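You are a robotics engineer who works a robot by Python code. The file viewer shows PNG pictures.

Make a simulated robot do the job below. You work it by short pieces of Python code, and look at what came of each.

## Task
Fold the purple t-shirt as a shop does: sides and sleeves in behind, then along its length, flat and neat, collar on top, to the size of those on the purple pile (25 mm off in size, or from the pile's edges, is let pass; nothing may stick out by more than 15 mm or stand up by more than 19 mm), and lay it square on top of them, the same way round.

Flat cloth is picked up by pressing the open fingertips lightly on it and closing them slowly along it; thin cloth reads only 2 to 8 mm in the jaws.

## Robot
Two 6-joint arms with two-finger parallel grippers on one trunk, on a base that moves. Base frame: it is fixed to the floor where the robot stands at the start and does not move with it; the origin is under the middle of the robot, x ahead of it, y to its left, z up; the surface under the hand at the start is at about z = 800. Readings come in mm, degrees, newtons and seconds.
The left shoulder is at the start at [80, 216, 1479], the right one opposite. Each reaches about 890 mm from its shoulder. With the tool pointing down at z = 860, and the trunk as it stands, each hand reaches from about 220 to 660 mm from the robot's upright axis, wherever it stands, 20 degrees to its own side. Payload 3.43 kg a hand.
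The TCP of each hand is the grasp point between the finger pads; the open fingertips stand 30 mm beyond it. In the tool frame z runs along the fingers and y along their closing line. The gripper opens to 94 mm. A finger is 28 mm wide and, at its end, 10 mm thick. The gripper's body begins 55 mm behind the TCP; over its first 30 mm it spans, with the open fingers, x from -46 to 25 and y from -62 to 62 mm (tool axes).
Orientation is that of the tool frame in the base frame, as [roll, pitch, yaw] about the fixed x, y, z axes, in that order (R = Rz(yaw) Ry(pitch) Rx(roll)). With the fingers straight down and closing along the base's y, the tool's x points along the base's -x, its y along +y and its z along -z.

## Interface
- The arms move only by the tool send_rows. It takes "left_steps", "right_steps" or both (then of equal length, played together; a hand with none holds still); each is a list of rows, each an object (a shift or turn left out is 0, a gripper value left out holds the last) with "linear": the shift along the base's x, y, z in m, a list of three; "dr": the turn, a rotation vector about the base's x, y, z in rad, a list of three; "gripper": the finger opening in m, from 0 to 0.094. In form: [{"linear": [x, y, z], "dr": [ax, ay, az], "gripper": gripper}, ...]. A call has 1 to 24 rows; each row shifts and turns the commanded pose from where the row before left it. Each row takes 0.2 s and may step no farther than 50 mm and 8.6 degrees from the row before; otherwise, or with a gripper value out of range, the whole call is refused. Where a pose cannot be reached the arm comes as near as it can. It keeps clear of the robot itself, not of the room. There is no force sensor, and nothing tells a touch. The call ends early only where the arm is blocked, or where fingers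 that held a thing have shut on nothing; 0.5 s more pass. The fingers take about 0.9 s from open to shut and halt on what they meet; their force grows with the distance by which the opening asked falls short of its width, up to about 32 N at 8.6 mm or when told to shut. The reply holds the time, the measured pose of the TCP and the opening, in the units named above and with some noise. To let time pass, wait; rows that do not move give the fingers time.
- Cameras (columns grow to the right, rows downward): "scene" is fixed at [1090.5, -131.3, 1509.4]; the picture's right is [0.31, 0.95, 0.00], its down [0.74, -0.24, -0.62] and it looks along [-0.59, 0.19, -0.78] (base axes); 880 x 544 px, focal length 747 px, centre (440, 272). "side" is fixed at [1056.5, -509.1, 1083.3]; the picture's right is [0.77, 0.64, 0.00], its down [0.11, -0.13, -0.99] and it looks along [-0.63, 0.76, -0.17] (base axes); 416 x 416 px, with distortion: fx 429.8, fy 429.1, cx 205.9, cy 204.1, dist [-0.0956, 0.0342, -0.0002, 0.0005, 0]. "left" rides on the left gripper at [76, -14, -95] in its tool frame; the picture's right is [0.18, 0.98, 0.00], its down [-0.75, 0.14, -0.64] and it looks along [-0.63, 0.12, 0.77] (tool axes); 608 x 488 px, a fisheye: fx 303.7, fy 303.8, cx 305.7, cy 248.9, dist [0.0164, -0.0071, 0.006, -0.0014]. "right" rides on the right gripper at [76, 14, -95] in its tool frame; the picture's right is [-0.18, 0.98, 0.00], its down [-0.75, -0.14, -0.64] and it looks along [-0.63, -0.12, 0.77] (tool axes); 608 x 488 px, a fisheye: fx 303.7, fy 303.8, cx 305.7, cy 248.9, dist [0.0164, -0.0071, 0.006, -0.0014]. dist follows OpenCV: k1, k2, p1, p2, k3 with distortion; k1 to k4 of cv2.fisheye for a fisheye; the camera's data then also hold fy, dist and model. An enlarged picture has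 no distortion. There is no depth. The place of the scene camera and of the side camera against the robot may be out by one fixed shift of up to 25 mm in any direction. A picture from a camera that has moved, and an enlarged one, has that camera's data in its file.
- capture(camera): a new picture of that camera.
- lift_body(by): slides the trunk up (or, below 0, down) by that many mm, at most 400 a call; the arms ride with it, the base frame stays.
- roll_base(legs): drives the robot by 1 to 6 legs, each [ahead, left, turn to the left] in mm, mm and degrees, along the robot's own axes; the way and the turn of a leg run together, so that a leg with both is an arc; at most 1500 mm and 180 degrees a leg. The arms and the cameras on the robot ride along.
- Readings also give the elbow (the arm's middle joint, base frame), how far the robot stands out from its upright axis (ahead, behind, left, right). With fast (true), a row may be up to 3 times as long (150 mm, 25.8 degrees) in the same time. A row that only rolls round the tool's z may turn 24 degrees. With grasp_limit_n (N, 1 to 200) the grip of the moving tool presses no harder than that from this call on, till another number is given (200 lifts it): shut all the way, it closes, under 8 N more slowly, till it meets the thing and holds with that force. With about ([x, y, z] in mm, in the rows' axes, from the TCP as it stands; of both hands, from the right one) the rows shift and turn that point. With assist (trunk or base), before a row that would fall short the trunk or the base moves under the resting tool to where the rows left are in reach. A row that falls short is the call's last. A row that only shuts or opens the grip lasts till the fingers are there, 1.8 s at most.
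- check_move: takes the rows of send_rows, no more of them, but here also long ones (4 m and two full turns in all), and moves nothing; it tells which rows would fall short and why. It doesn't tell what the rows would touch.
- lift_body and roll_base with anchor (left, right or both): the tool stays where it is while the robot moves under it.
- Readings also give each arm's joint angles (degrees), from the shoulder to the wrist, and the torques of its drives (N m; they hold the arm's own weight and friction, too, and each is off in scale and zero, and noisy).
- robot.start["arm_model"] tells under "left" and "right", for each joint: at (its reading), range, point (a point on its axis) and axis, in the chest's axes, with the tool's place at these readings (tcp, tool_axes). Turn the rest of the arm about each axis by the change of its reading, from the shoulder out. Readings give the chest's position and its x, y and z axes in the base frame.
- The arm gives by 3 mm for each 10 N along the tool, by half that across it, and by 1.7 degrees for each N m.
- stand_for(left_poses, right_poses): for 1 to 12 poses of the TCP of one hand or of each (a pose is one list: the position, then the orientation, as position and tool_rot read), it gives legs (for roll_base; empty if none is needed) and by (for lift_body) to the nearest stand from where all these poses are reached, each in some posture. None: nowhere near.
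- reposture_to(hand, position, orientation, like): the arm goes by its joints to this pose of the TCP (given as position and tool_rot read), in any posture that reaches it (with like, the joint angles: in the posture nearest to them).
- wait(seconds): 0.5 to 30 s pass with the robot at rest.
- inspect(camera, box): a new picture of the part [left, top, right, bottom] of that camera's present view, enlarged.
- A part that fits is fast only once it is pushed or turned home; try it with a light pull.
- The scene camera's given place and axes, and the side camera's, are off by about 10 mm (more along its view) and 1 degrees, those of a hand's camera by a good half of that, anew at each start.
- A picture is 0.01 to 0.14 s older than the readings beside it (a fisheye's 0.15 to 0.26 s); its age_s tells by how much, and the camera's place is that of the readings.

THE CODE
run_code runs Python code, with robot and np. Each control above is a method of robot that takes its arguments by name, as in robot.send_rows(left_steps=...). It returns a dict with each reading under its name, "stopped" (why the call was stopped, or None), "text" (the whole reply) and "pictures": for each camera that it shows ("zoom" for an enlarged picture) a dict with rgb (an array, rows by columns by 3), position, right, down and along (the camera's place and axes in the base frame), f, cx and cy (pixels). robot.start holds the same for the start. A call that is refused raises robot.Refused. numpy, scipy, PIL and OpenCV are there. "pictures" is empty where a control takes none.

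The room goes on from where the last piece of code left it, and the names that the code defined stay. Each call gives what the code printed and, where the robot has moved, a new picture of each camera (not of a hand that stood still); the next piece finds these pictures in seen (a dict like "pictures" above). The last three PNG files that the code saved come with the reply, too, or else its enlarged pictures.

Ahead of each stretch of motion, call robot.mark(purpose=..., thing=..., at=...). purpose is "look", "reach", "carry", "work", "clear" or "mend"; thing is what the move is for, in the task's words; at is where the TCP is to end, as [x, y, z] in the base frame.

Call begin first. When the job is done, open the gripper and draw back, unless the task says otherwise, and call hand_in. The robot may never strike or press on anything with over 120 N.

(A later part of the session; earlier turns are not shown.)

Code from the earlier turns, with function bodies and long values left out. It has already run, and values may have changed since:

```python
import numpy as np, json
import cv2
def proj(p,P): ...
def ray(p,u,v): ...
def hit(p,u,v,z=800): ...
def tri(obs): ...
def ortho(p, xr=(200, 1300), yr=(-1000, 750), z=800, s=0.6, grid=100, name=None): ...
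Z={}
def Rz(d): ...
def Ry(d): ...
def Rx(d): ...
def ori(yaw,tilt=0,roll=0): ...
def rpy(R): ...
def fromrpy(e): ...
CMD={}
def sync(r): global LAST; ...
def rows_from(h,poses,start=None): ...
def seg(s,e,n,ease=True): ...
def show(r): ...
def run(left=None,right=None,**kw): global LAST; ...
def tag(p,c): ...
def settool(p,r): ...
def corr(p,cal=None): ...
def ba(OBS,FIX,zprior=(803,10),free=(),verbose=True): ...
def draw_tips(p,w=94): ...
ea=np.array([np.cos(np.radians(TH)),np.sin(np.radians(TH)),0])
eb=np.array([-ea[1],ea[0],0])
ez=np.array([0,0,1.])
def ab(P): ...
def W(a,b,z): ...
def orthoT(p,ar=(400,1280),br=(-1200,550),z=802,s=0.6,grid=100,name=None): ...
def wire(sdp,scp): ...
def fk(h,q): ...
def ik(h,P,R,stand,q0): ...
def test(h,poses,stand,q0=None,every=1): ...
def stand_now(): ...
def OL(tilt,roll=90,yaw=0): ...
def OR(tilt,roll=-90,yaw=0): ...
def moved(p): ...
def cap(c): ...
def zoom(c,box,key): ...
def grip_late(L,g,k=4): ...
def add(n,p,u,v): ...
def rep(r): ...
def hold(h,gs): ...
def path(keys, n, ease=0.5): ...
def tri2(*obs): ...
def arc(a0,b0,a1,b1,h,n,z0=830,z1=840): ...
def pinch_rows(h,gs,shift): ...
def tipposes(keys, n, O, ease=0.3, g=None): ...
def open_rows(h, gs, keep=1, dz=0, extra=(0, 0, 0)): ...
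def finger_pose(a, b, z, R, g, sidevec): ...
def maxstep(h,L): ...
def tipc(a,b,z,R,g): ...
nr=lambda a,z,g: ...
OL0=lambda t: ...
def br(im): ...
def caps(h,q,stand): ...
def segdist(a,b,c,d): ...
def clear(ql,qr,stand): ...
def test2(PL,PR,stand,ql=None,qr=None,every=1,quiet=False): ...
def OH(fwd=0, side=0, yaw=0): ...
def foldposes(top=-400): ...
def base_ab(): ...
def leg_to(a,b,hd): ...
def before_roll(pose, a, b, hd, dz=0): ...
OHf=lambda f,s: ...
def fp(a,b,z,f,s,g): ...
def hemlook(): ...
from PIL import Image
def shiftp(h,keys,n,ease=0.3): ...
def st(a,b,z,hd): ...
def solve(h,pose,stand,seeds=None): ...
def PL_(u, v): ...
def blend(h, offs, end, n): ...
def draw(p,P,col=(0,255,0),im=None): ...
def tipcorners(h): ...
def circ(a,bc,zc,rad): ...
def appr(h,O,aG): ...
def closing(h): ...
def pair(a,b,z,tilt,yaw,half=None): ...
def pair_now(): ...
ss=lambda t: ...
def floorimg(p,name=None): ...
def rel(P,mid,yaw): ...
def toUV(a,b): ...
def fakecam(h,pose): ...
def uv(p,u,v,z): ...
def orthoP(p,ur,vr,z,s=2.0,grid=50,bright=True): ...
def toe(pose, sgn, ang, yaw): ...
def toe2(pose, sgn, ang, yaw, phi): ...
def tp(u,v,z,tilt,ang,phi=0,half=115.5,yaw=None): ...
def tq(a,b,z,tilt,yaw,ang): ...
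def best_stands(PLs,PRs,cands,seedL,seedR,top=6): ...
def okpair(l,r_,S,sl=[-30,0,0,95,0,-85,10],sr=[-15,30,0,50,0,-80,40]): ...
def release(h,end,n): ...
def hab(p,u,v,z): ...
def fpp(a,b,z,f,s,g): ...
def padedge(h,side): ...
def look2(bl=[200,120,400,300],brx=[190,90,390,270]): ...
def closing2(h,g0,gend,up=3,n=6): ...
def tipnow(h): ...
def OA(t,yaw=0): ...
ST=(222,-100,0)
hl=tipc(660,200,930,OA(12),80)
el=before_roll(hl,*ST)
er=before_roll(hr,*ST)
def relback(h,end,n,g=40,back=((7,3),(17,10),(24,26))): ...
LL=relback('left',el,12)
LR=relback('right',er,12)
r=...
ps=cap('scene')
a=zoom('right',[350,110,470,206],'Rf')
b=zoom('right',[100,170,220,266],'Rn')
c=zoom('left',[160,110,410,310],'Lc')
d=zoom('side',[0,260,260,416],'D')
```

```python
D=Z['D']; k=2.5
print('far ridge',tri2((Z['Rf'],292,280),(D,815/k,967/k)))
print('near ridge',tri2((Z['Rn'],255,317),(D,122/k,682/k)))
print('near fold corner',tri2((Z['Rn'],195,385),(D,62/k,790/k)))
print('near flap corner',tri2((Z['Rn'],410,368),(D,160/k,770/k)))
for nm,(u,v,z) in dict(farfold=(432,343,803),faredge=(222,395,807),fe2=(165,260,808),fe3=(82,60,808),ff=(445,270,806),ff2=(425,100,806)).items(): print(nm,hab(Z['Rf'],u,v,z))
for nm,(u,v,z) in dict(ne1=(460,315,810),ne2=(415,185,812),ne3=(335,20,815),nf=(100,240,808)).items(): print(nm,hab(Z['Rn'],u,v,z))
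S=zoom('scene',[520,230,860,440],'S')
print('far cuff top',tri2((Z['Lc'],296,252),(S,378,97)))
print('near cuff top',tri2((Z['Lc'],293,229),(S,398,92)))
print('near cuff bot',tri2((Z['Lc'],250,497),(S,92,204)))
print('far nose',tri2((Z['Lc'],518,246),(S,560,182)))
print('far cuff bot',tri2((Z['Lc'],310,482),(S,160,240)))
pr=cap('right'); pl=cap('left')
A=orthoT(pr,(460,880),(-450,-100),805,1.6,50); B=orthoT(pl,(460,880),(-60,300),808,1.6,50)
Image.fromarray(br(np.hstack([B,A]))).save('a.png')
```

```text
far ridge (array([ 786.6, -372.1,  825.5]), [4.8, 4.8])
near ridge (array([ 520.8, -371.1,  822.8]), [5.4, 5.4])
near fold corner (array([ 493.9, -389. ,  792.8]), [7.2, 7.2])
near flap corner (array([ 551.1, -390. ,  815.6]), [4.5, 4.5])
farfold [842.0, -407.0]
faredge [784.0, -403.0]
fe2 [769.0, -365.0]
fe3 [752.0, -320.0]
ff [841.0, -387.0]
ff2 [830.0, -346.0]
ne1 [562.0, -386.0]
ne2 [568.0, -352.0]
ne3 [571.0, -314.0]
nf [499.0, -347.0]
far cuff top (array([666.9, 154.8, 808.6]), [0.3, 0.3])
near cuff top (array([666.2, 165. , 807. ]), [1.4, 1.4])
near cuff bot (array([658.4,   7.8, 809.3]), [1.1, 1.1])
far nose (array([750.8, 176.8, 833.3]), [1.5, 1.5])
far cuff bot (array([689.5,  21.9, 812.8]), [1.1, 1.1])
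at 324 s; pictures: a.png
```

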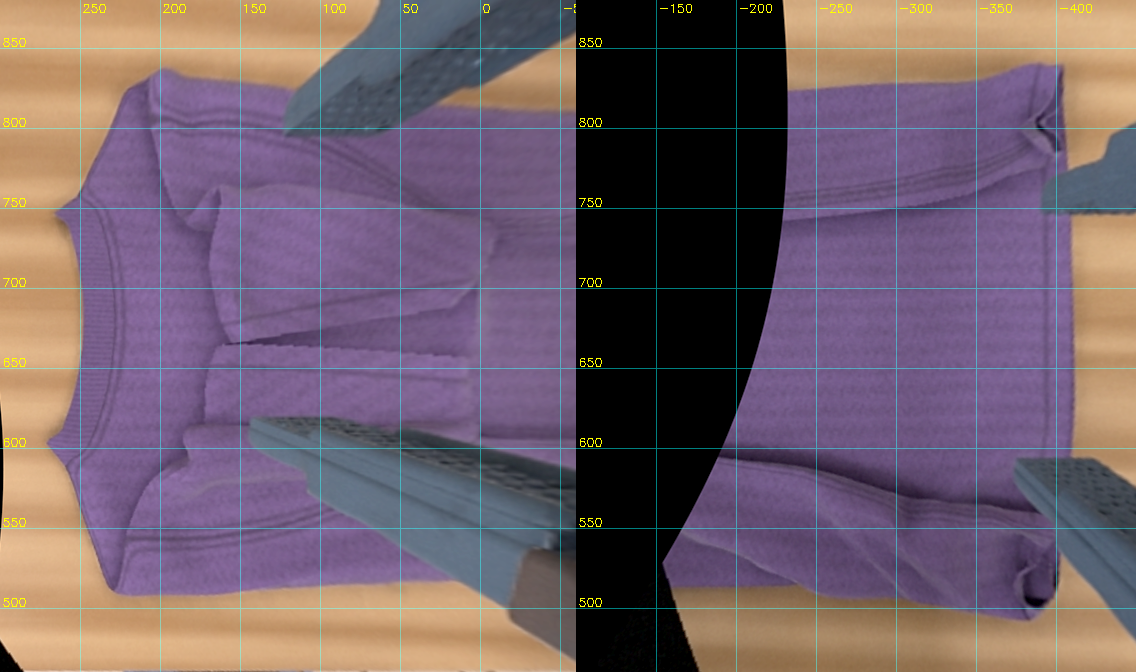

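```python
def down(h,end,n,lift=25,tail=(10,3,0)):
    # to a point above `end`, then straight down
    top=(end[0]+ez*lift,end[1],end[2]); s=seg(CMD[h],top,n)
    s=[(q,Q,None) for q,Q,g in s[:-1]]+[s[-1]] if abs(CMD[h][2]-end[2])<3 else s
    if abs(CMD[h][2]-end[2])<3: s[-1]=(s[-1][0],s[-1][1],None)
    return s+[(end[0]+ez*d,end[1],None) for d in tail]
eL=(W(676,209,830.8),OA(0),80); eR=(W(668,-345,830.8),OA(0),80)
LL=down('left',eL,4); LR=down('right',eR,4)
LL+=[(eL[0],eL[1],None)]*6; LR+=[(eR[0]-eb*d,eR[1],None) for d in (0,4,11,19,25,28)]
print(maxstep('left',LL),maxstep('right',LR)); print(robot.check_move(left_steps=rows_from('left',LL),right_steps=rows_from('right',LR))['text'])
robot.mark(purpose='work',thing='pleat in the back of the purple t-shirt',at=[float(x) for x in LR[-1][0]])
r=run(LL,LR); rep(r)
ps=cap('scene'); orthoT(ps,(440,900),(-460,330),806,1.5,50,'a.png')
pd=zoom('side',[170,220,330,380],'D'); Image.fromarray(cv2.resize(br(pd['rgb']),(832,832),interpolation=cv2.INTER_CUBIC)).save('c.png')
```

```text
(np.float64(31.6), np.float64(3.5)) (np.float64(31.0), np.float64(3.6))
every row is in reach
left [676.7 211.5 832.6] cmd [676.  209.  830.8] w 80.2 tq [-0.74, 11.18, 0.68, 7.54, -0.33, 0.2, 0.1]
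right [ 667.9 -369.5  832.5] cmd [ 668.  -373.   830.8] w 79.8 tq [0.72, 9.63, -1.23, 5.42, -0.53, 0.16, 0.05]
stopped None t 326.6 chest [ 220.2 -101.1 1439.7]
at 327 s; pictures: scene, right, left, side, a.png, c.png
```

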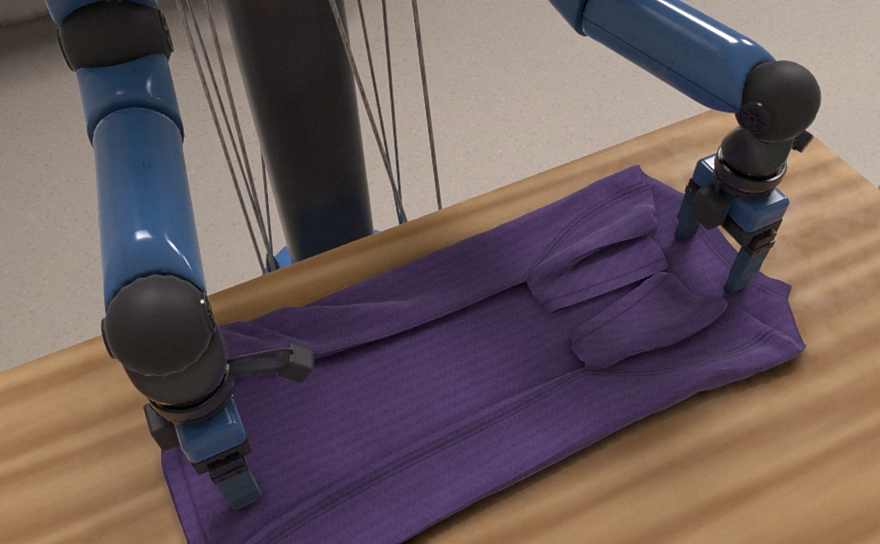

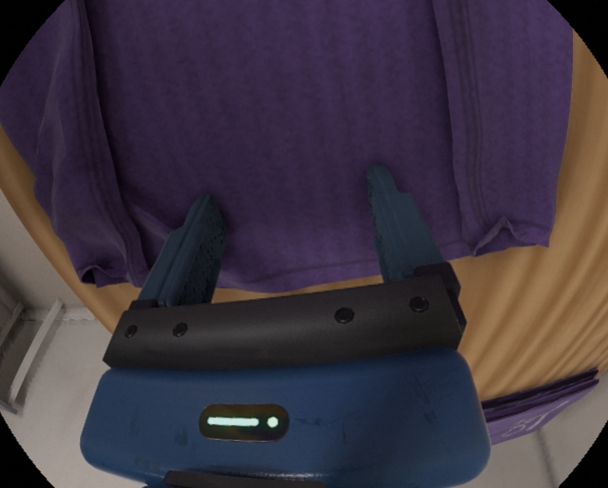

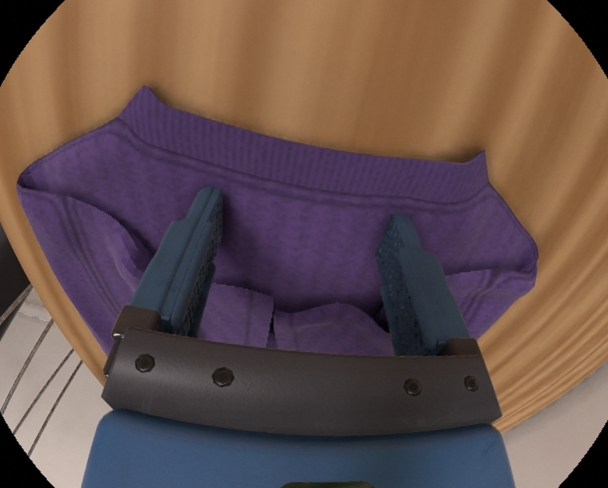

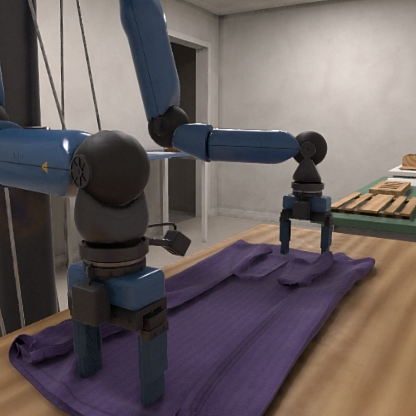

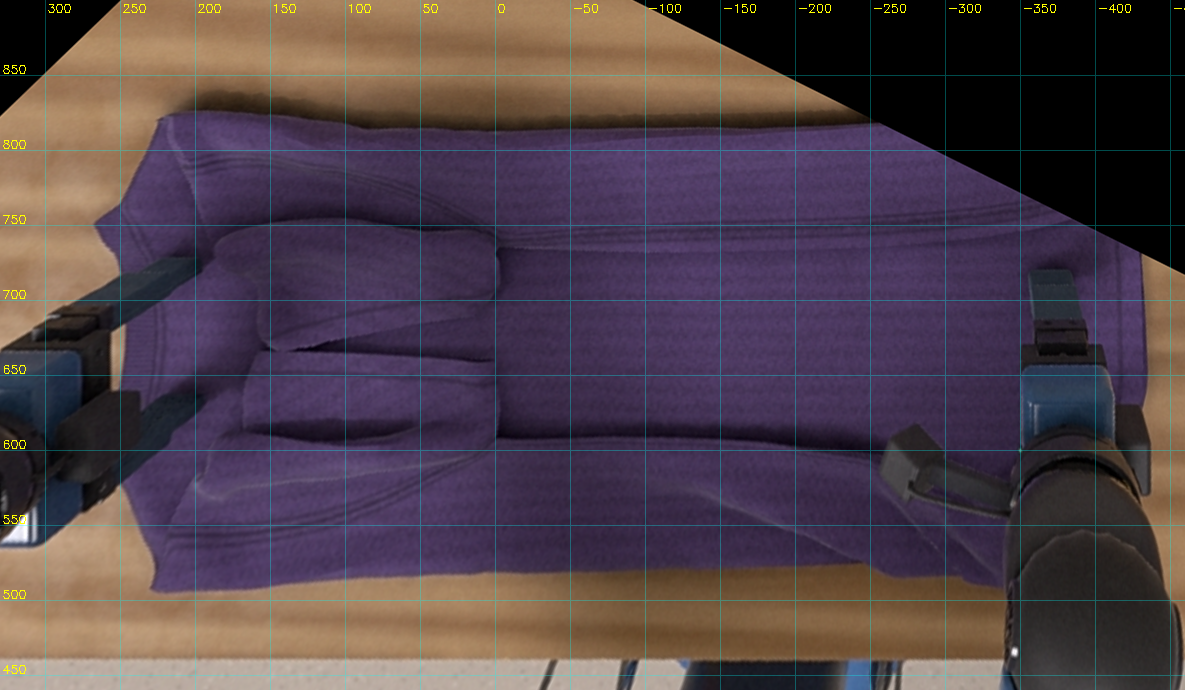

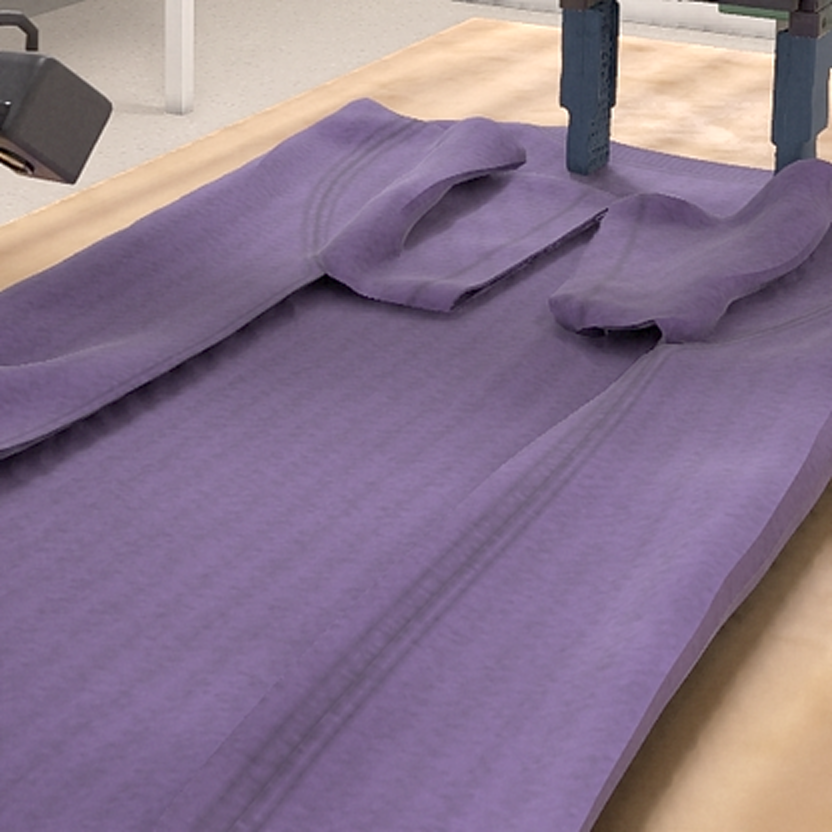

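```python
for h in('left','right'): CMD[h]=(CMD[h][0]+W(0.3,2.9,0),CMD[h][1],CMD[h][2])
a2=zoom('right',[440,180,570,290],'Rf2'); b2=zoom('right',[50,210,180,320],'Rn2')
Image.fromarray(np.hstack([br(b2['rgb']),br(a2['rgb'])])).save('a.png')
S=zoom('scene',[560,240,780,376],'S'); c=zoom('left',[220,250,400,370],'Lc2')
Image.fromarray(np.hstack([br(np.vstack([S['rgb'],np.zeros((64,880,3),np.uint8)])),br(c['rgb'])])).save('b.png')
pr=cap('right'); Image.fromarray(br(orthoT(pr,(460,880),(-470,-150),806,2.2,50))).save('c.png')
```

```text
at 327 s; pictures: a.png, b.png, c.png
```

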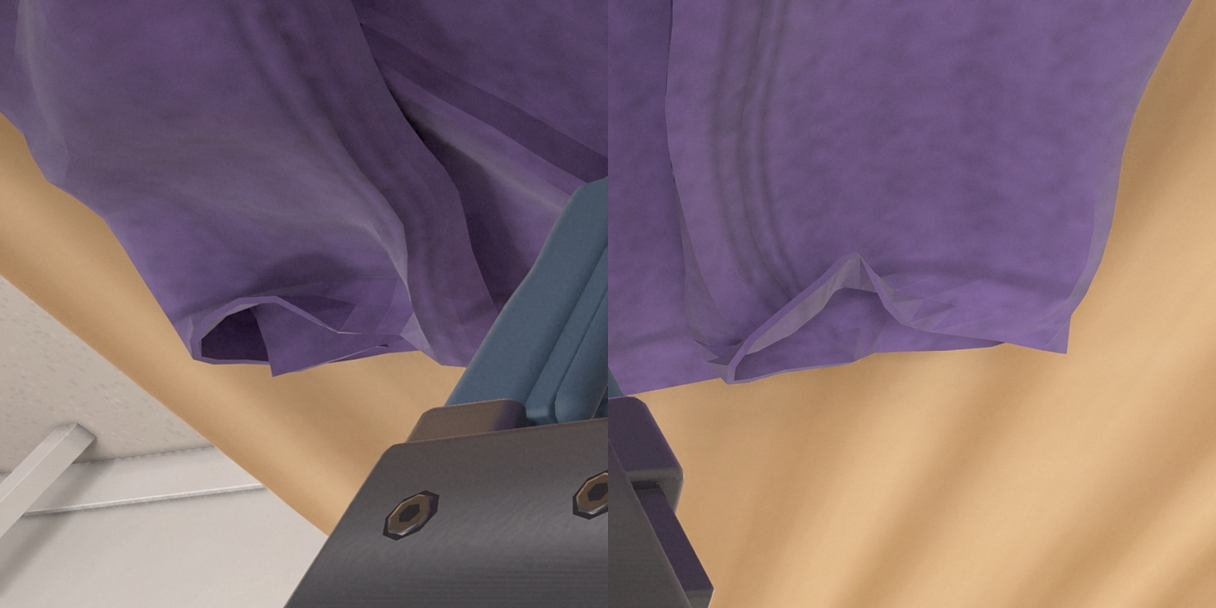

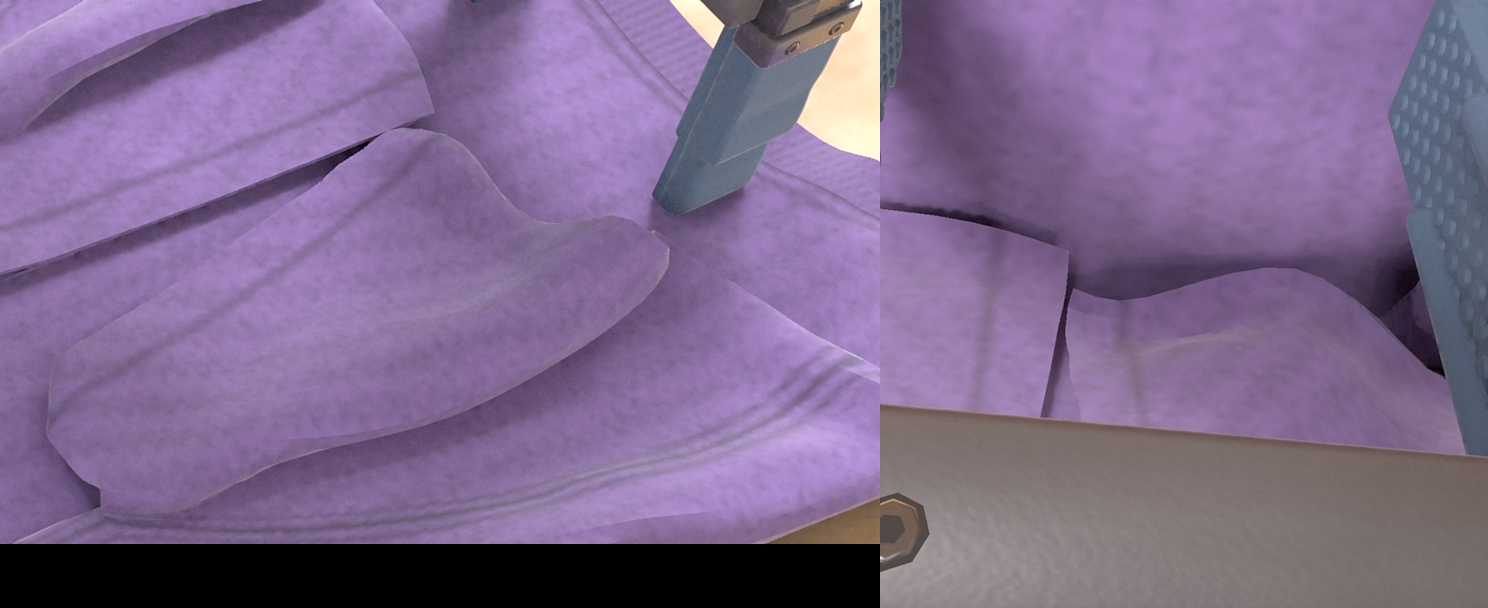

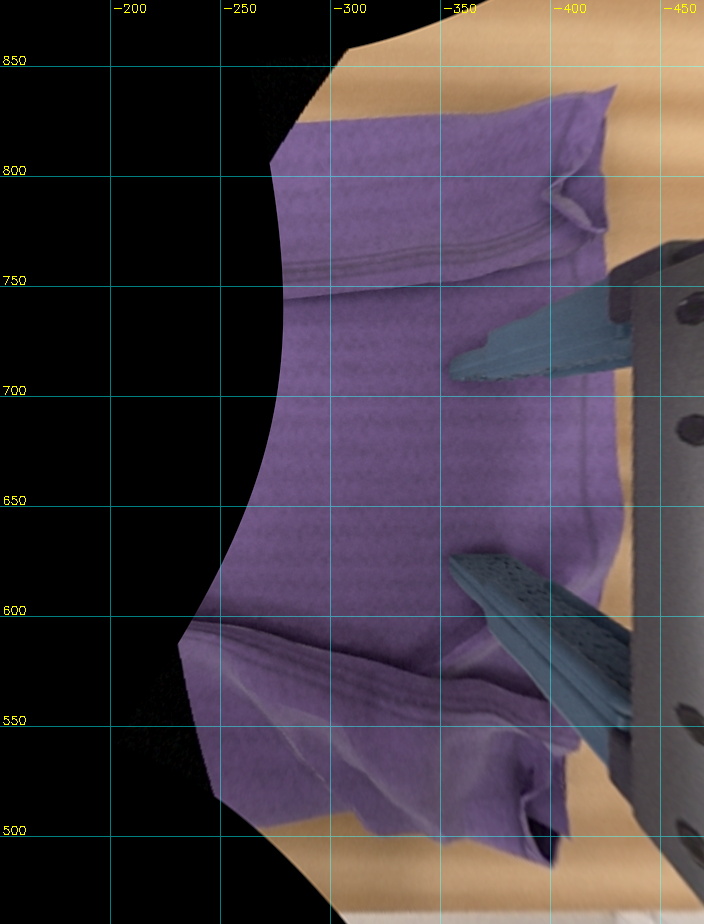

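```python
gL=finger_pose(669,131,805.6,OA(4,8),38,-ea); gR=finger_pose(753,-390,804.4,OA(5,8),44,-ea)
def hop(h,end,n,up=(6,20),top=45):
    p,R,g=CMD[h]; out=[(p+ez*u,R,None) for u in up]
    s=seg((out[-1][0],R,g),end,n); z0=out[-1][0][2]
    return out+[(q+ez*max(0,(top-((z0+end[0][2])/2-p[2])))*np.sin(np.pi*(i+1)/n),Q,(end[2] if i==0 else None)) for i,(q,Q,gg) in enumerate(s)]
LL=hop('left',(gL[0]+ez*26,gL[1],38),5,up=(8,28),top=50); LR=hop('right',(gR[0]+ez*26,gR[1],44),5,top=36)
for x,y in zip(LL,LR): print(ab(x[0]).round(),ab(y[0]).round())
print(maxstep('left',LL),maxstep('right',LR)); print(robot.check_move(left_steps=rows_from('left',LL),right_steps=rows_from('right',LR))['text'])
robot.mark(purpose='reach',thing='far sleeve and side of the purple t-shirt',at=[float(x) for x in gL[0]])
r=run(LL,LR); rep(r)
look2([200,130,400,290],[200,130,400,290])
```

```text
[676. 212. 839.] [ 668. -370.  837.]
[676. 212. 859.] [ 668. -370.  851.]
[678. 200. 871.] [ 684. -373.  859.]
[680. 182. 879.] [ 707. -377.  865.]
[682. 163. 880.] [ 733. -381.  868.]
[684. 145. 874.] [ 756. -385.  867.]
[686. 133. 863.] [ 772. -387.  862.]
(np.float64(20.0), np.float64(2.2)) (np.float64(26.3), np.float64(2.3))
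every row is in reach
left [685.6 132.2 862.3] cmd [685.7 133.3 862.9] w 38.0 tq [-0.96, 11.27, 0.84, 10.42, -0.04, 0.03, 0.09]
right [ 772.9 -388.3  862.9] cmd [ 772.1 -387.3  862.2] w 43.7 tq [-0.35, 14.21, -1.19, 6.81, 0.18, 0.1, 0.12]
stopped None t 328.6 chest [ 221.9 -101.4 1439.7]
at 329 s; pictures: scene, right, left, side, b.png
```

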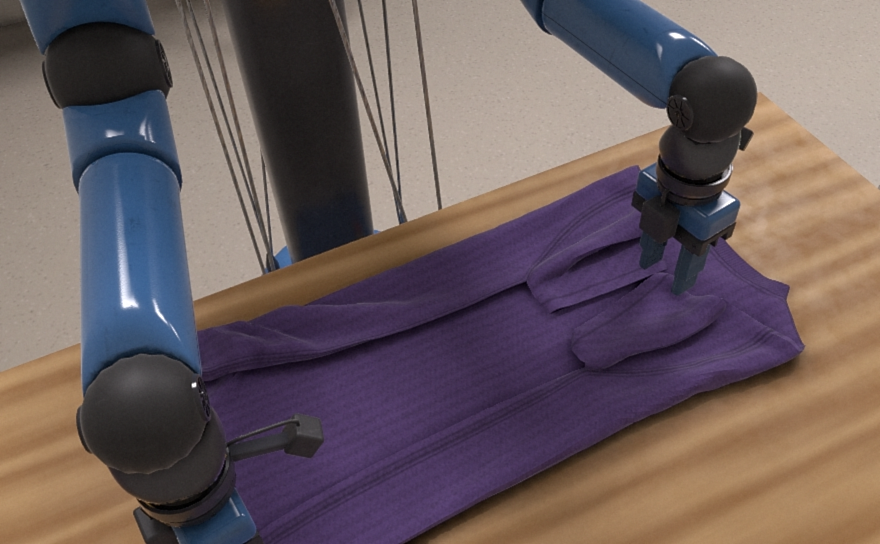

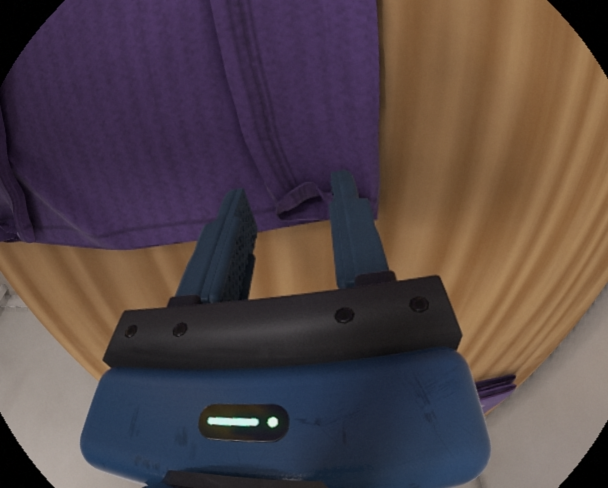

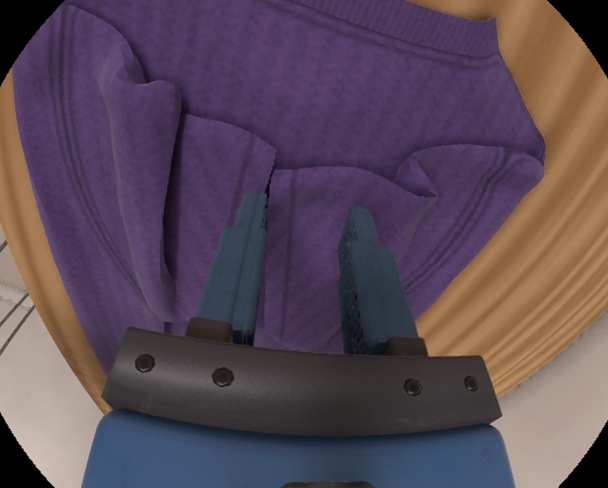

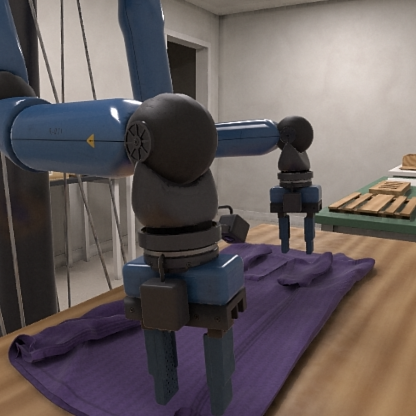

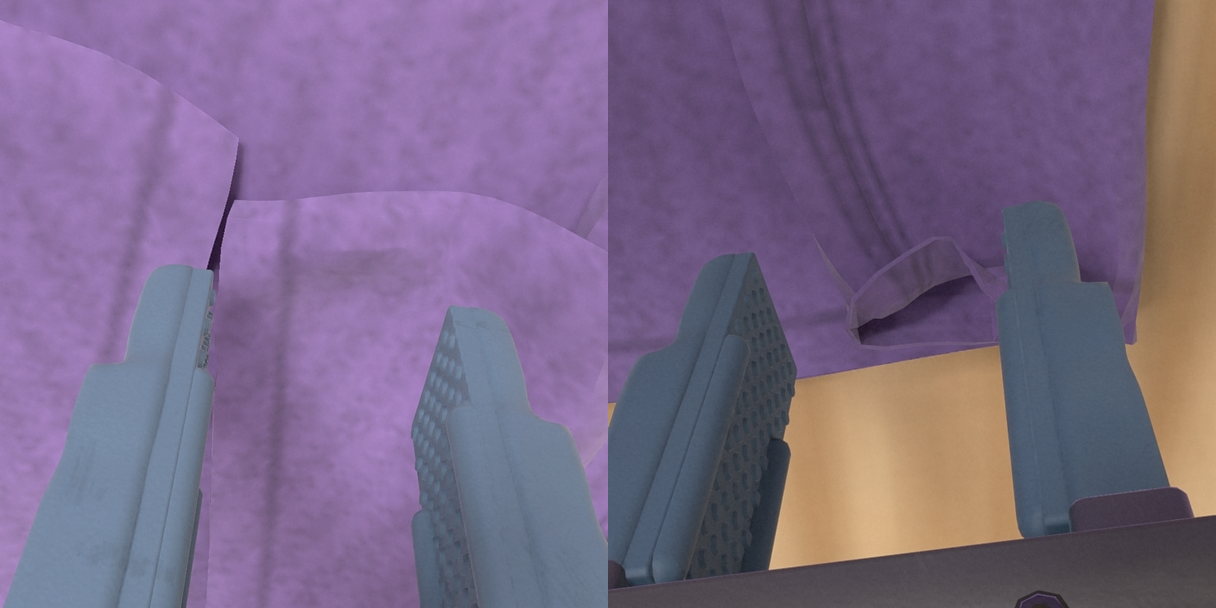

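```python
def pads(pose):
    p,R,g=pose; return [p+30*R[:,2]+R[:,1]*s*g/2+R[:,0]*x for s in(-1,1) for x in np.linspace(-14,14,8)]
Image.fromarray(np.hstack([draw(Z['La'],pads(gL)),draw(Z['Ra'],pads(gR))])).save('b.png')
print(tri2((Z['La'],233,200),(Z['Lc2'],195,290)),tri2((Z['La'],238,139),(Z['Lc2'],189,253)))
print(tri2((Z['Ra'],247,338),(Z['Rf2'],120,378)),tri2((Z['Ra'],335,238),(Z['Rf2'],248,255)))
```

```text
(array([669.4, 141.5, 803. ]), [0.1, 0.1]) (array([667.2, 153.4, 803.7]), [0.1, 0.1])
(array([ 765.7, -407. ,  821.7]), [1.8, 1.8]) (array([ 785.9, -388.3,  815. ]), [1.3, 1.3])
at 329 s; pictures: b.png
```

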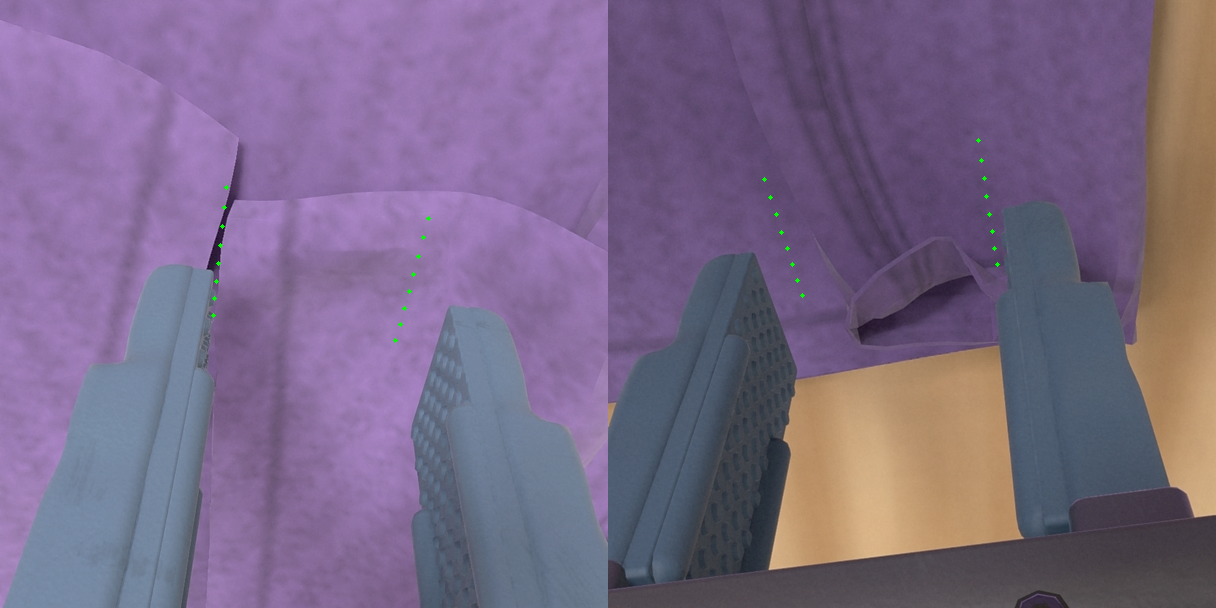

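```python
def closing3(pose,g0,gend,side,up=1.5,n=6):
    p,R,_=pose; y=R[:,1]*np.sign(-R[:,1]@side); tot=(g0-gend)/2   # the finger toward `side` stays put
    gs=list(np.linspace(g0,11,n)[1:])+[0,None,None]; fr=np.clip((np.arange(len(gs))+0.15)/(len(gs)-2),0,1)
    return [(p-y*tot*f+ez*up*f,R,g) for g,f in zip(gs,fr)]
gL=finger_pose(669,129,805.6,OA(4,8),38,-ea); gR=finger_pose(748,-373,804.4,OA(5,10),44,-ea)
LL=[(q,Q,None) for q,Q,g in seg(CMD['left'],(gL[0]+ez*8,gL[1],38),2)]+[(gL[0]+ez*2,gL[1],None),(gL[0],gL[1],None)]+closing3(gL,38,5,-ea)
LR=[(q,Q,None) for q,Q,g in seg(CMD['right'],(gR[0]+ez*10,gR[1],44),2)]+[(gR[0]+ez*2,gR[1],None),(gR[0],gR[1],None)]+closing3(gR,44,5,-ea)
print(maxstep('left',LL),maxstep('right',LR))
r=run(LL,LR); rep(r); print(tipnow('left'),tipnow('right'))
look2([200,130,400,290],[200,110,400,270])
S=zoom('scene',[560,220,780,356],'S'); Image.fromarray(br(S['rgb'])).save('c.png')
```

```text
(np.float64(9.1), np.float64(0.0)) (np.float64(12.2), np.float64(1.0))
left [669.2 128.3 836.7] cmd [669.4 129.1 837.2] w 4.2 tq [-1.12, 10.43, 0.75, 9.65, -0.12, -0.05, 0.11]
right [ 747.5 -373.7  836.8] cmd [ 747.9 -373.   836. ] w 2.3 tq [-0.43, 13.75, -1.2, 6.21, 0.13, 0.11, 0.12]
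stopped None t 331.9 chest [ 221.5 -101.2 1439.6]
[671.46963956 129.34708521 807.27439118] [ 750.45265066 -372.56753152  806.11788936]
at 332 s; pictures: scene, right, left, side, b.png, c.png
```

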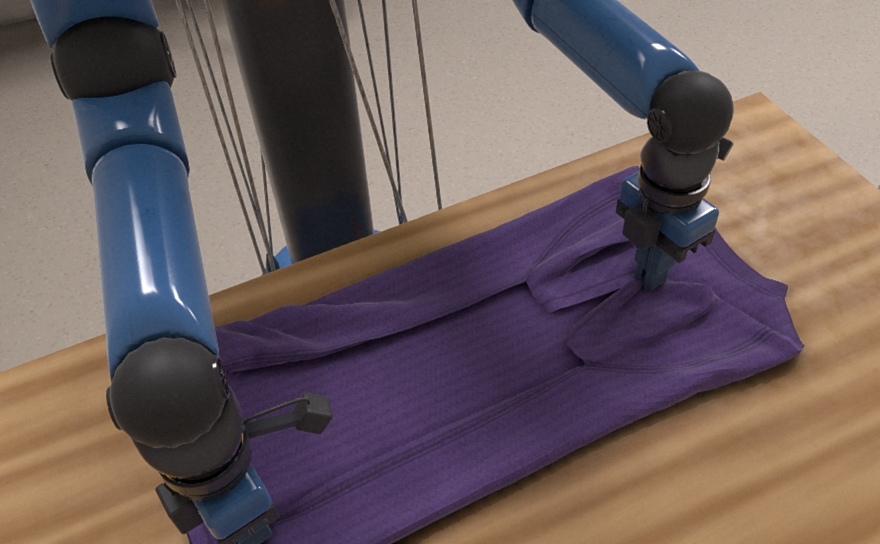

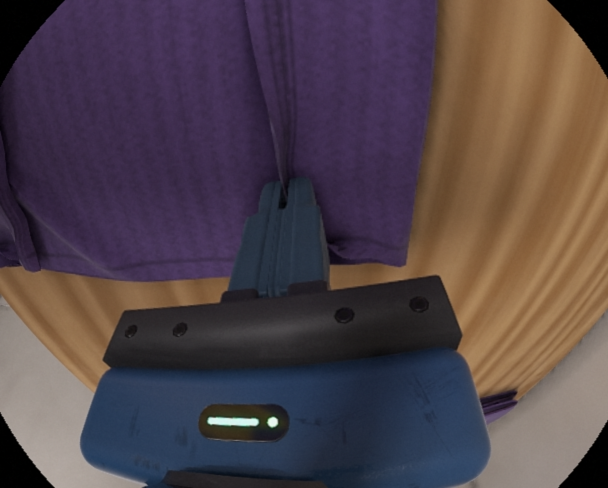

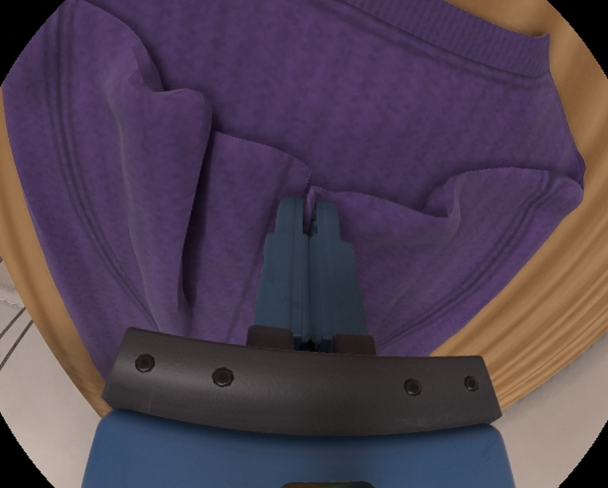

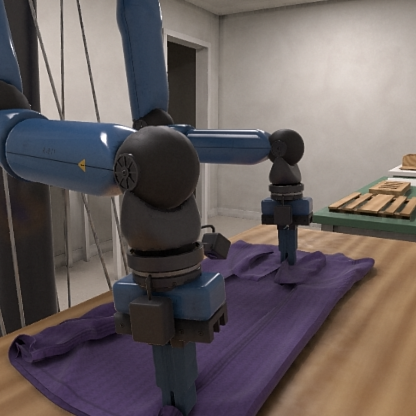

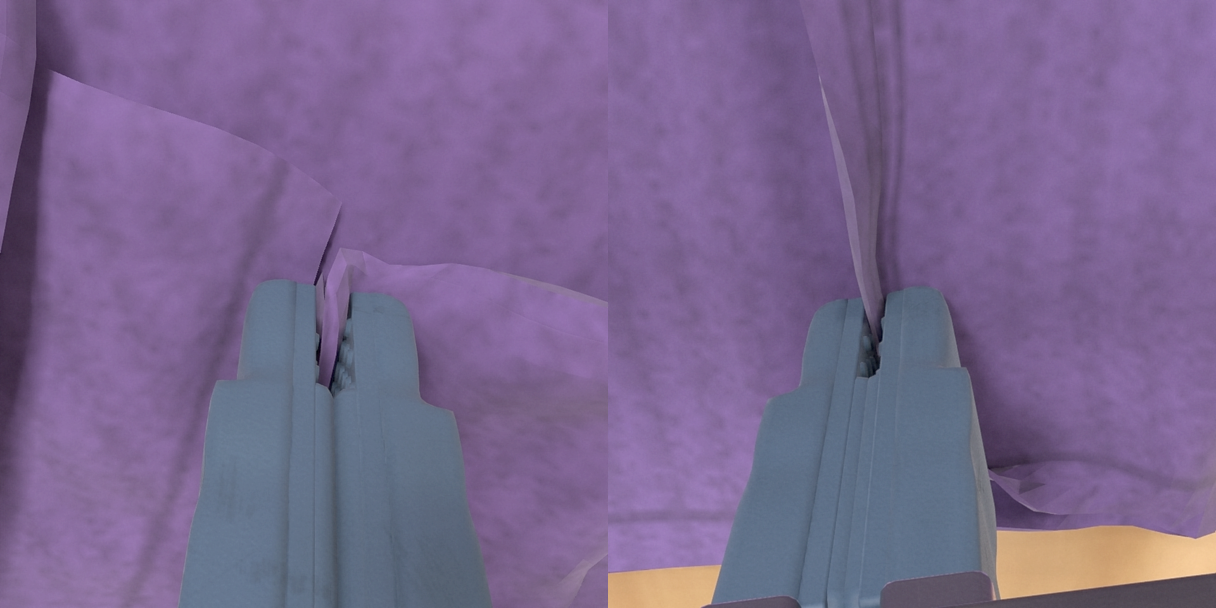

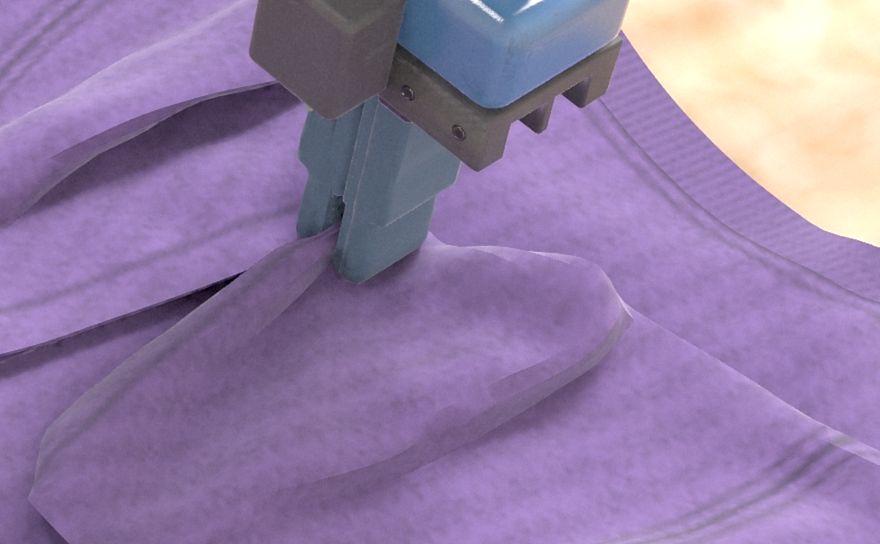

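```python
OAy=lambda t,y: OA(t,y)
tl=tipnow('left'); tr=tipnow('right')
LL=tipposes([[*tl,4,8],[668,126,828,12,12],[650,116,850,24,20],[622,103,855,32,28]],9,OAy)
LR=tipposes([[*tr,5,10],[749,-373,820,12,8],[739,-374,834,22,5],[725,-375,834,30,2]],9,OAy)
print(maxstep('left',LL),maxstep('right',LR)); o=test2(LL,LR,stand_now(),every=4); print(robot.check_move(left_steps=rows_from('left',LL),right_steps=rows_from('right',LR))['text'])
robot.mark(purpose='work',thing='far side and sleeve of the purple t-shirt',at=[float(x) for x in LL[-1][0]])
r=run(LL,LR); rep(r)
ps=cap('scene'); orthoT(ps,(440,900),(-460,330),806,1.5,50,'a.png')
pr=cap('right'); pl=cap('left')
A=orthoT(pr,(460,880),(-470,-150),805,1.6,50); B=orthoT(pl,(460,880),(-60,300),806,1.6,50)
Image.fromarray(br(np.hstack([B,A]))).save('b.png')
```

```text
(np.float64(14.2), np.float64(6.0)) (np.float64(8.7), np.float64(4.2))
[668. 129. 842.] [ 747. -373.  840.] err 0.0 0.0 [  2.  -1.  92.  -1. -86. -83.] [  8.  12.  76.   2. -81.  72.] clear (311, 104, 78)
[647. 116. 873.] [ 733. -375.  860.] err 0.0 0.0 [ -4. -12. 107.  -8. -75. -68.] [ 10.   2.  90.   5. -74.  73.] clear (311, 84, 87)
[608.  96. 880.] [ 710. -376.  860.] err 0.0 0.0 [-18. -21. 112. -24. -69. -39.] [ 12.  -7.  96.   8. -61.  74.] clear (288, 89, 73)
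every row is in reach
left [608.6  94.3 879.8] cmd [608.   95.5 880.4] w 4.2 tq [-0.82, 3.44, 0.6, 9.79, -0.5, 0.34, 0.04]
right [ 710.5 -376.4  860.9] cmd [ 710.  -375.5  860. ] w 2.3 tq [-0.34, 8.32, -1.29, 6.84, 0.27, 0.47, 0.1]
stopped None t 334.3 chest [ 222.1 -101.2 1439.6]
at 334 s; pictures: scene, right, left, side, a.png, b.png
```

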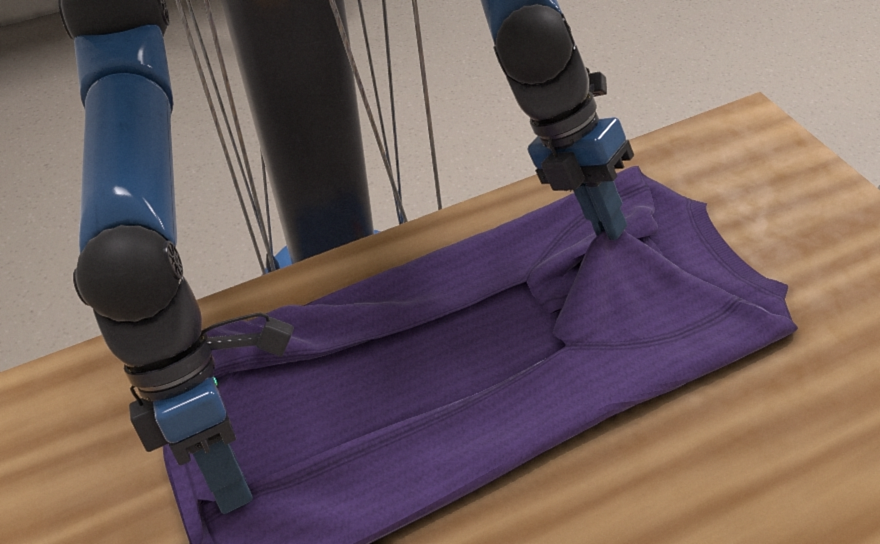

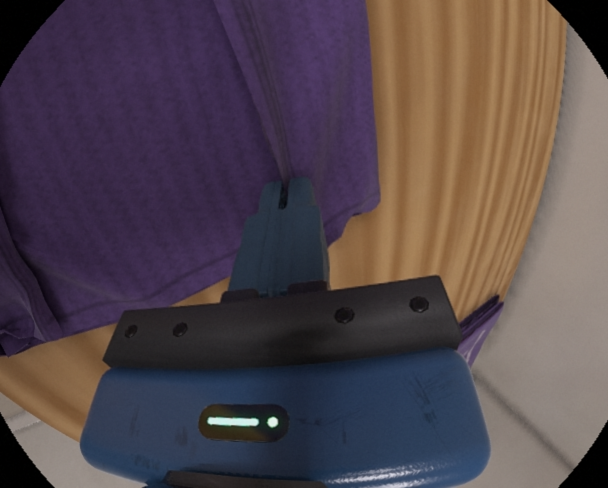

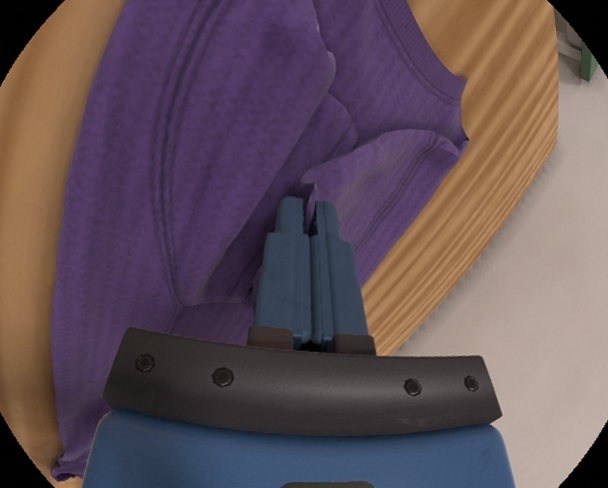

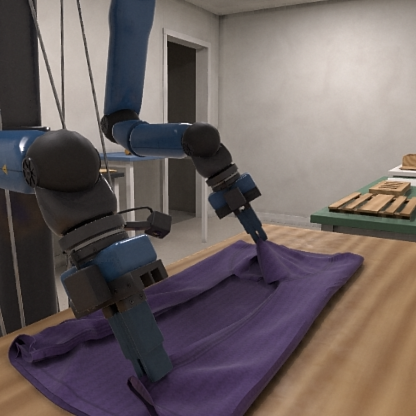

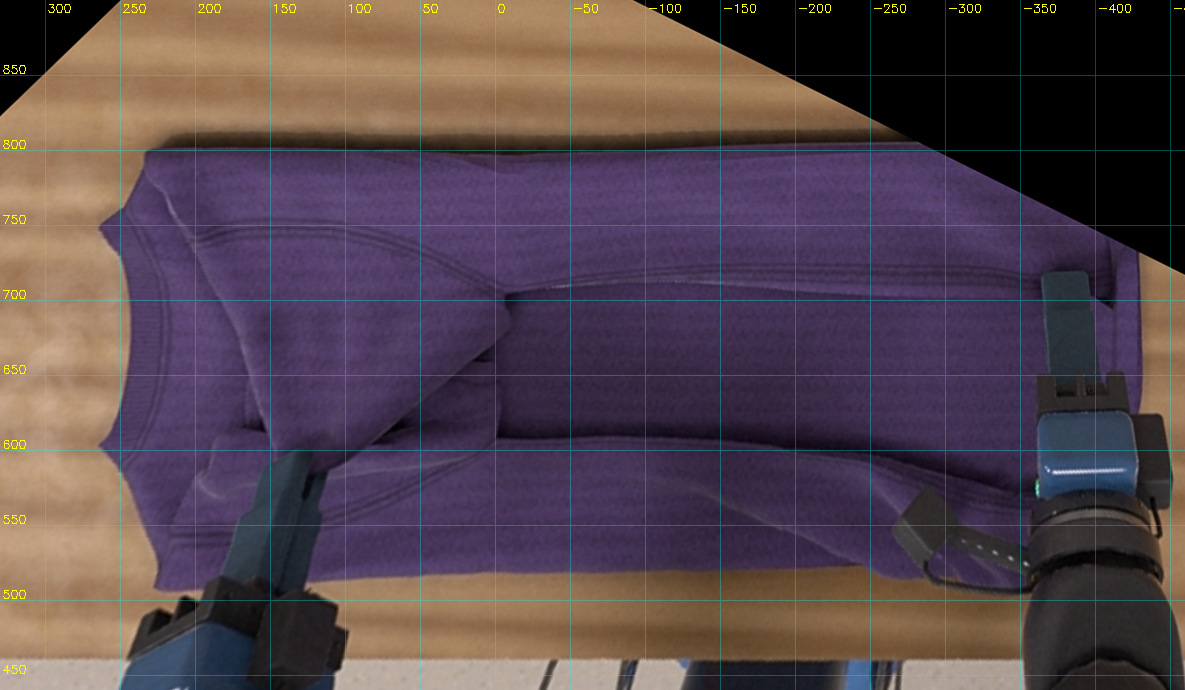

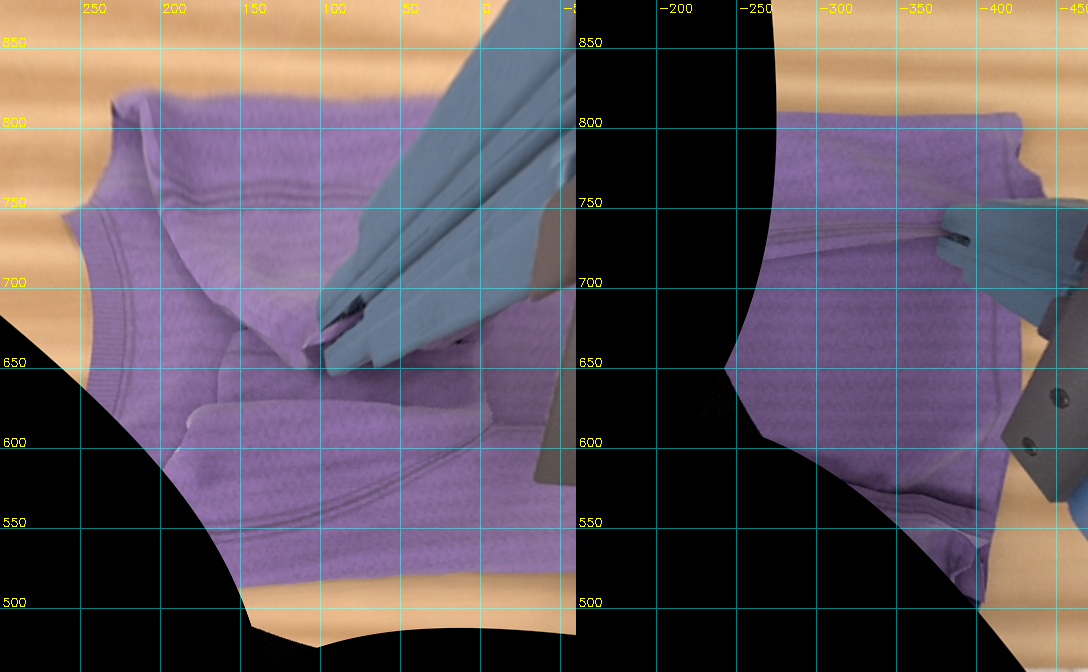

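```python
tl=tipnow('left'); tr=tipnow('right')
LL=tipposes([[*tl,32,28],[655,94,868,18,4],[700,76,864,0,-24],[741,57,830,-22,-50]],16,OAy,ease=0.2)
LR=tipposes([[*tr,30,2],[719,-376,832,34,1],[714,-376,825,38,0],[712,-376,816,40,0]],16,OAy)
print(maxstep('left',LL),maxstep('right',LR)); o=test2(LL,LR,stand_now(),every=3); print(robot.check_move(left_steps=rows_from('left',LL),right_steps=rows_from('right',LR))['text'])
```

```text
(np.float64(12.6), np.float64(7.0)) (np.float64(2.5), np.float64(1.0))
[613.  96. 884.] [ 709. -376.  860.] err 0.0 0.0 [-16. -21. 113. -20. -69. -46.] [ 12.  -7.  97.   8. -60.  74.] clear (298, 87, 72)
[632.  95. 894.] [ 705. -376.  858.] err 0.0 0.0 [ -8. -16. 113.  -8. -76. -70.] [ 12.  -9.  97.   9. -57.  74.] clear (311, 82, 68)
[661.  90. 897.] [ 700. -376.  855.] err 0.0 0.0 [ -4.  -7. 107.   0. -87. -90.] [ 12. -10.  97.   9. -53.  74.] clear (306, 77, 61)
[695.  78. 895.] [ 696. -376.  849.] err 0.0 0.0 [  -5.    5.   94.    1.  -98. -106.] [ 13. -12.  97.  10. -48.  73.] clear (303, 73, 52)
[725.  63. 882.] [ 694. -376.  844.] err 0.0 0.0 [  -9.   17.   76.   -5. -102. -119.] [ 13. -13.  96.  11. -45.  72.] clear (285, 71, 44)
[748.  48. 858.] [ 693. -376.  839.] err 0.0 0.0 [ -14.   28.   52.  -13.  -98. -126.] [ 13. -13.  94.  12. -43.  71.] clear (265, 71, 39)
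every row is in reach
at 334 s; pictures: scene, side
```

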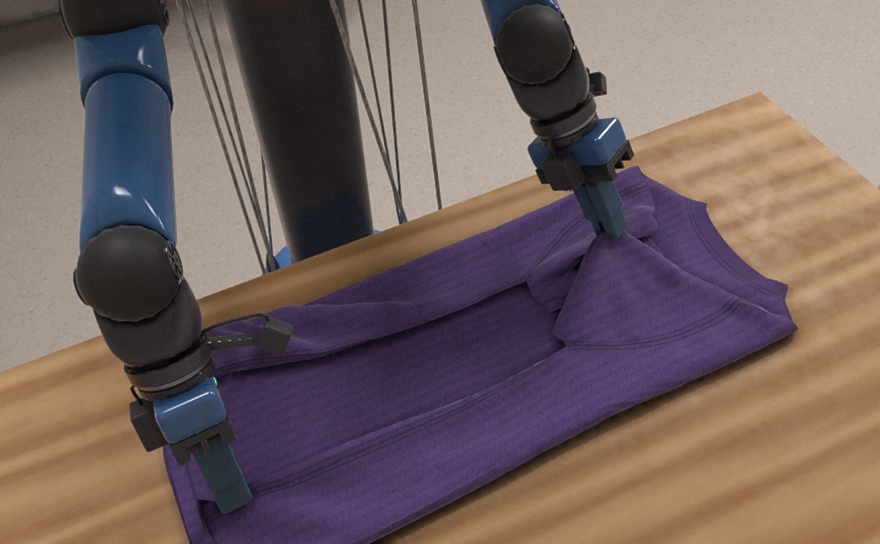

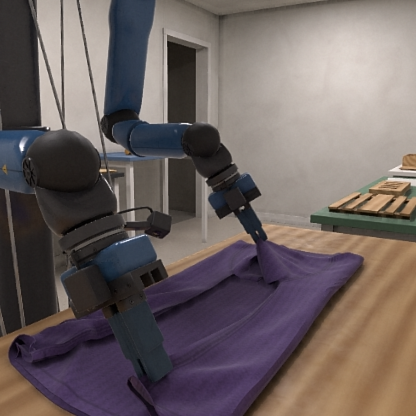

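```python
robot.mark(purpose='work',thing='far sleeve of the purple t-shirt',at=[float(x) for x in LL[-1][0]])
r=run(LL,LR); rep(r)
ps=cap('scene'); orthoT(ps,(440,900),(-460,330),806,1.5,50,'a.png')
pr=cap('right'); pl=cap('left')
A=orthoT(pr,(460,880),(-470,-150),805,1.6,50); B=orthoT(pl,(460,880),(-60,300),808,1.6,50)
Image.fromarray(br(np.hstack([B,A]))).save('b.png')
pd=zoom('side',[200,200,380,380],'D'); Image.fromarray(cv2.resize(br(pd['rgb']),(832,832),interpolation=cv2.INTER_CUBIC)).save('c.png')
```

```text
left [748.4  47.5 857.2] cmd [748.2  48.4 857.8] w 4.2 tq [-1.77, 21.23, 1.14, 7.67, -0.33, -0.18, 0.16]
right [ 692.  -376.4  840. ] cmd [ 692.7 -376.   839. ] w 2.3 tq [-0.72, 6.03, -1.24, 7.49, 0.24, 0.78, 0.14]
stopped None t 338.3 chest [ 221.4 -101.1 1439.7]
at 338 s; pictures: scene, right, left, side, a.png, b.png, c.png
```

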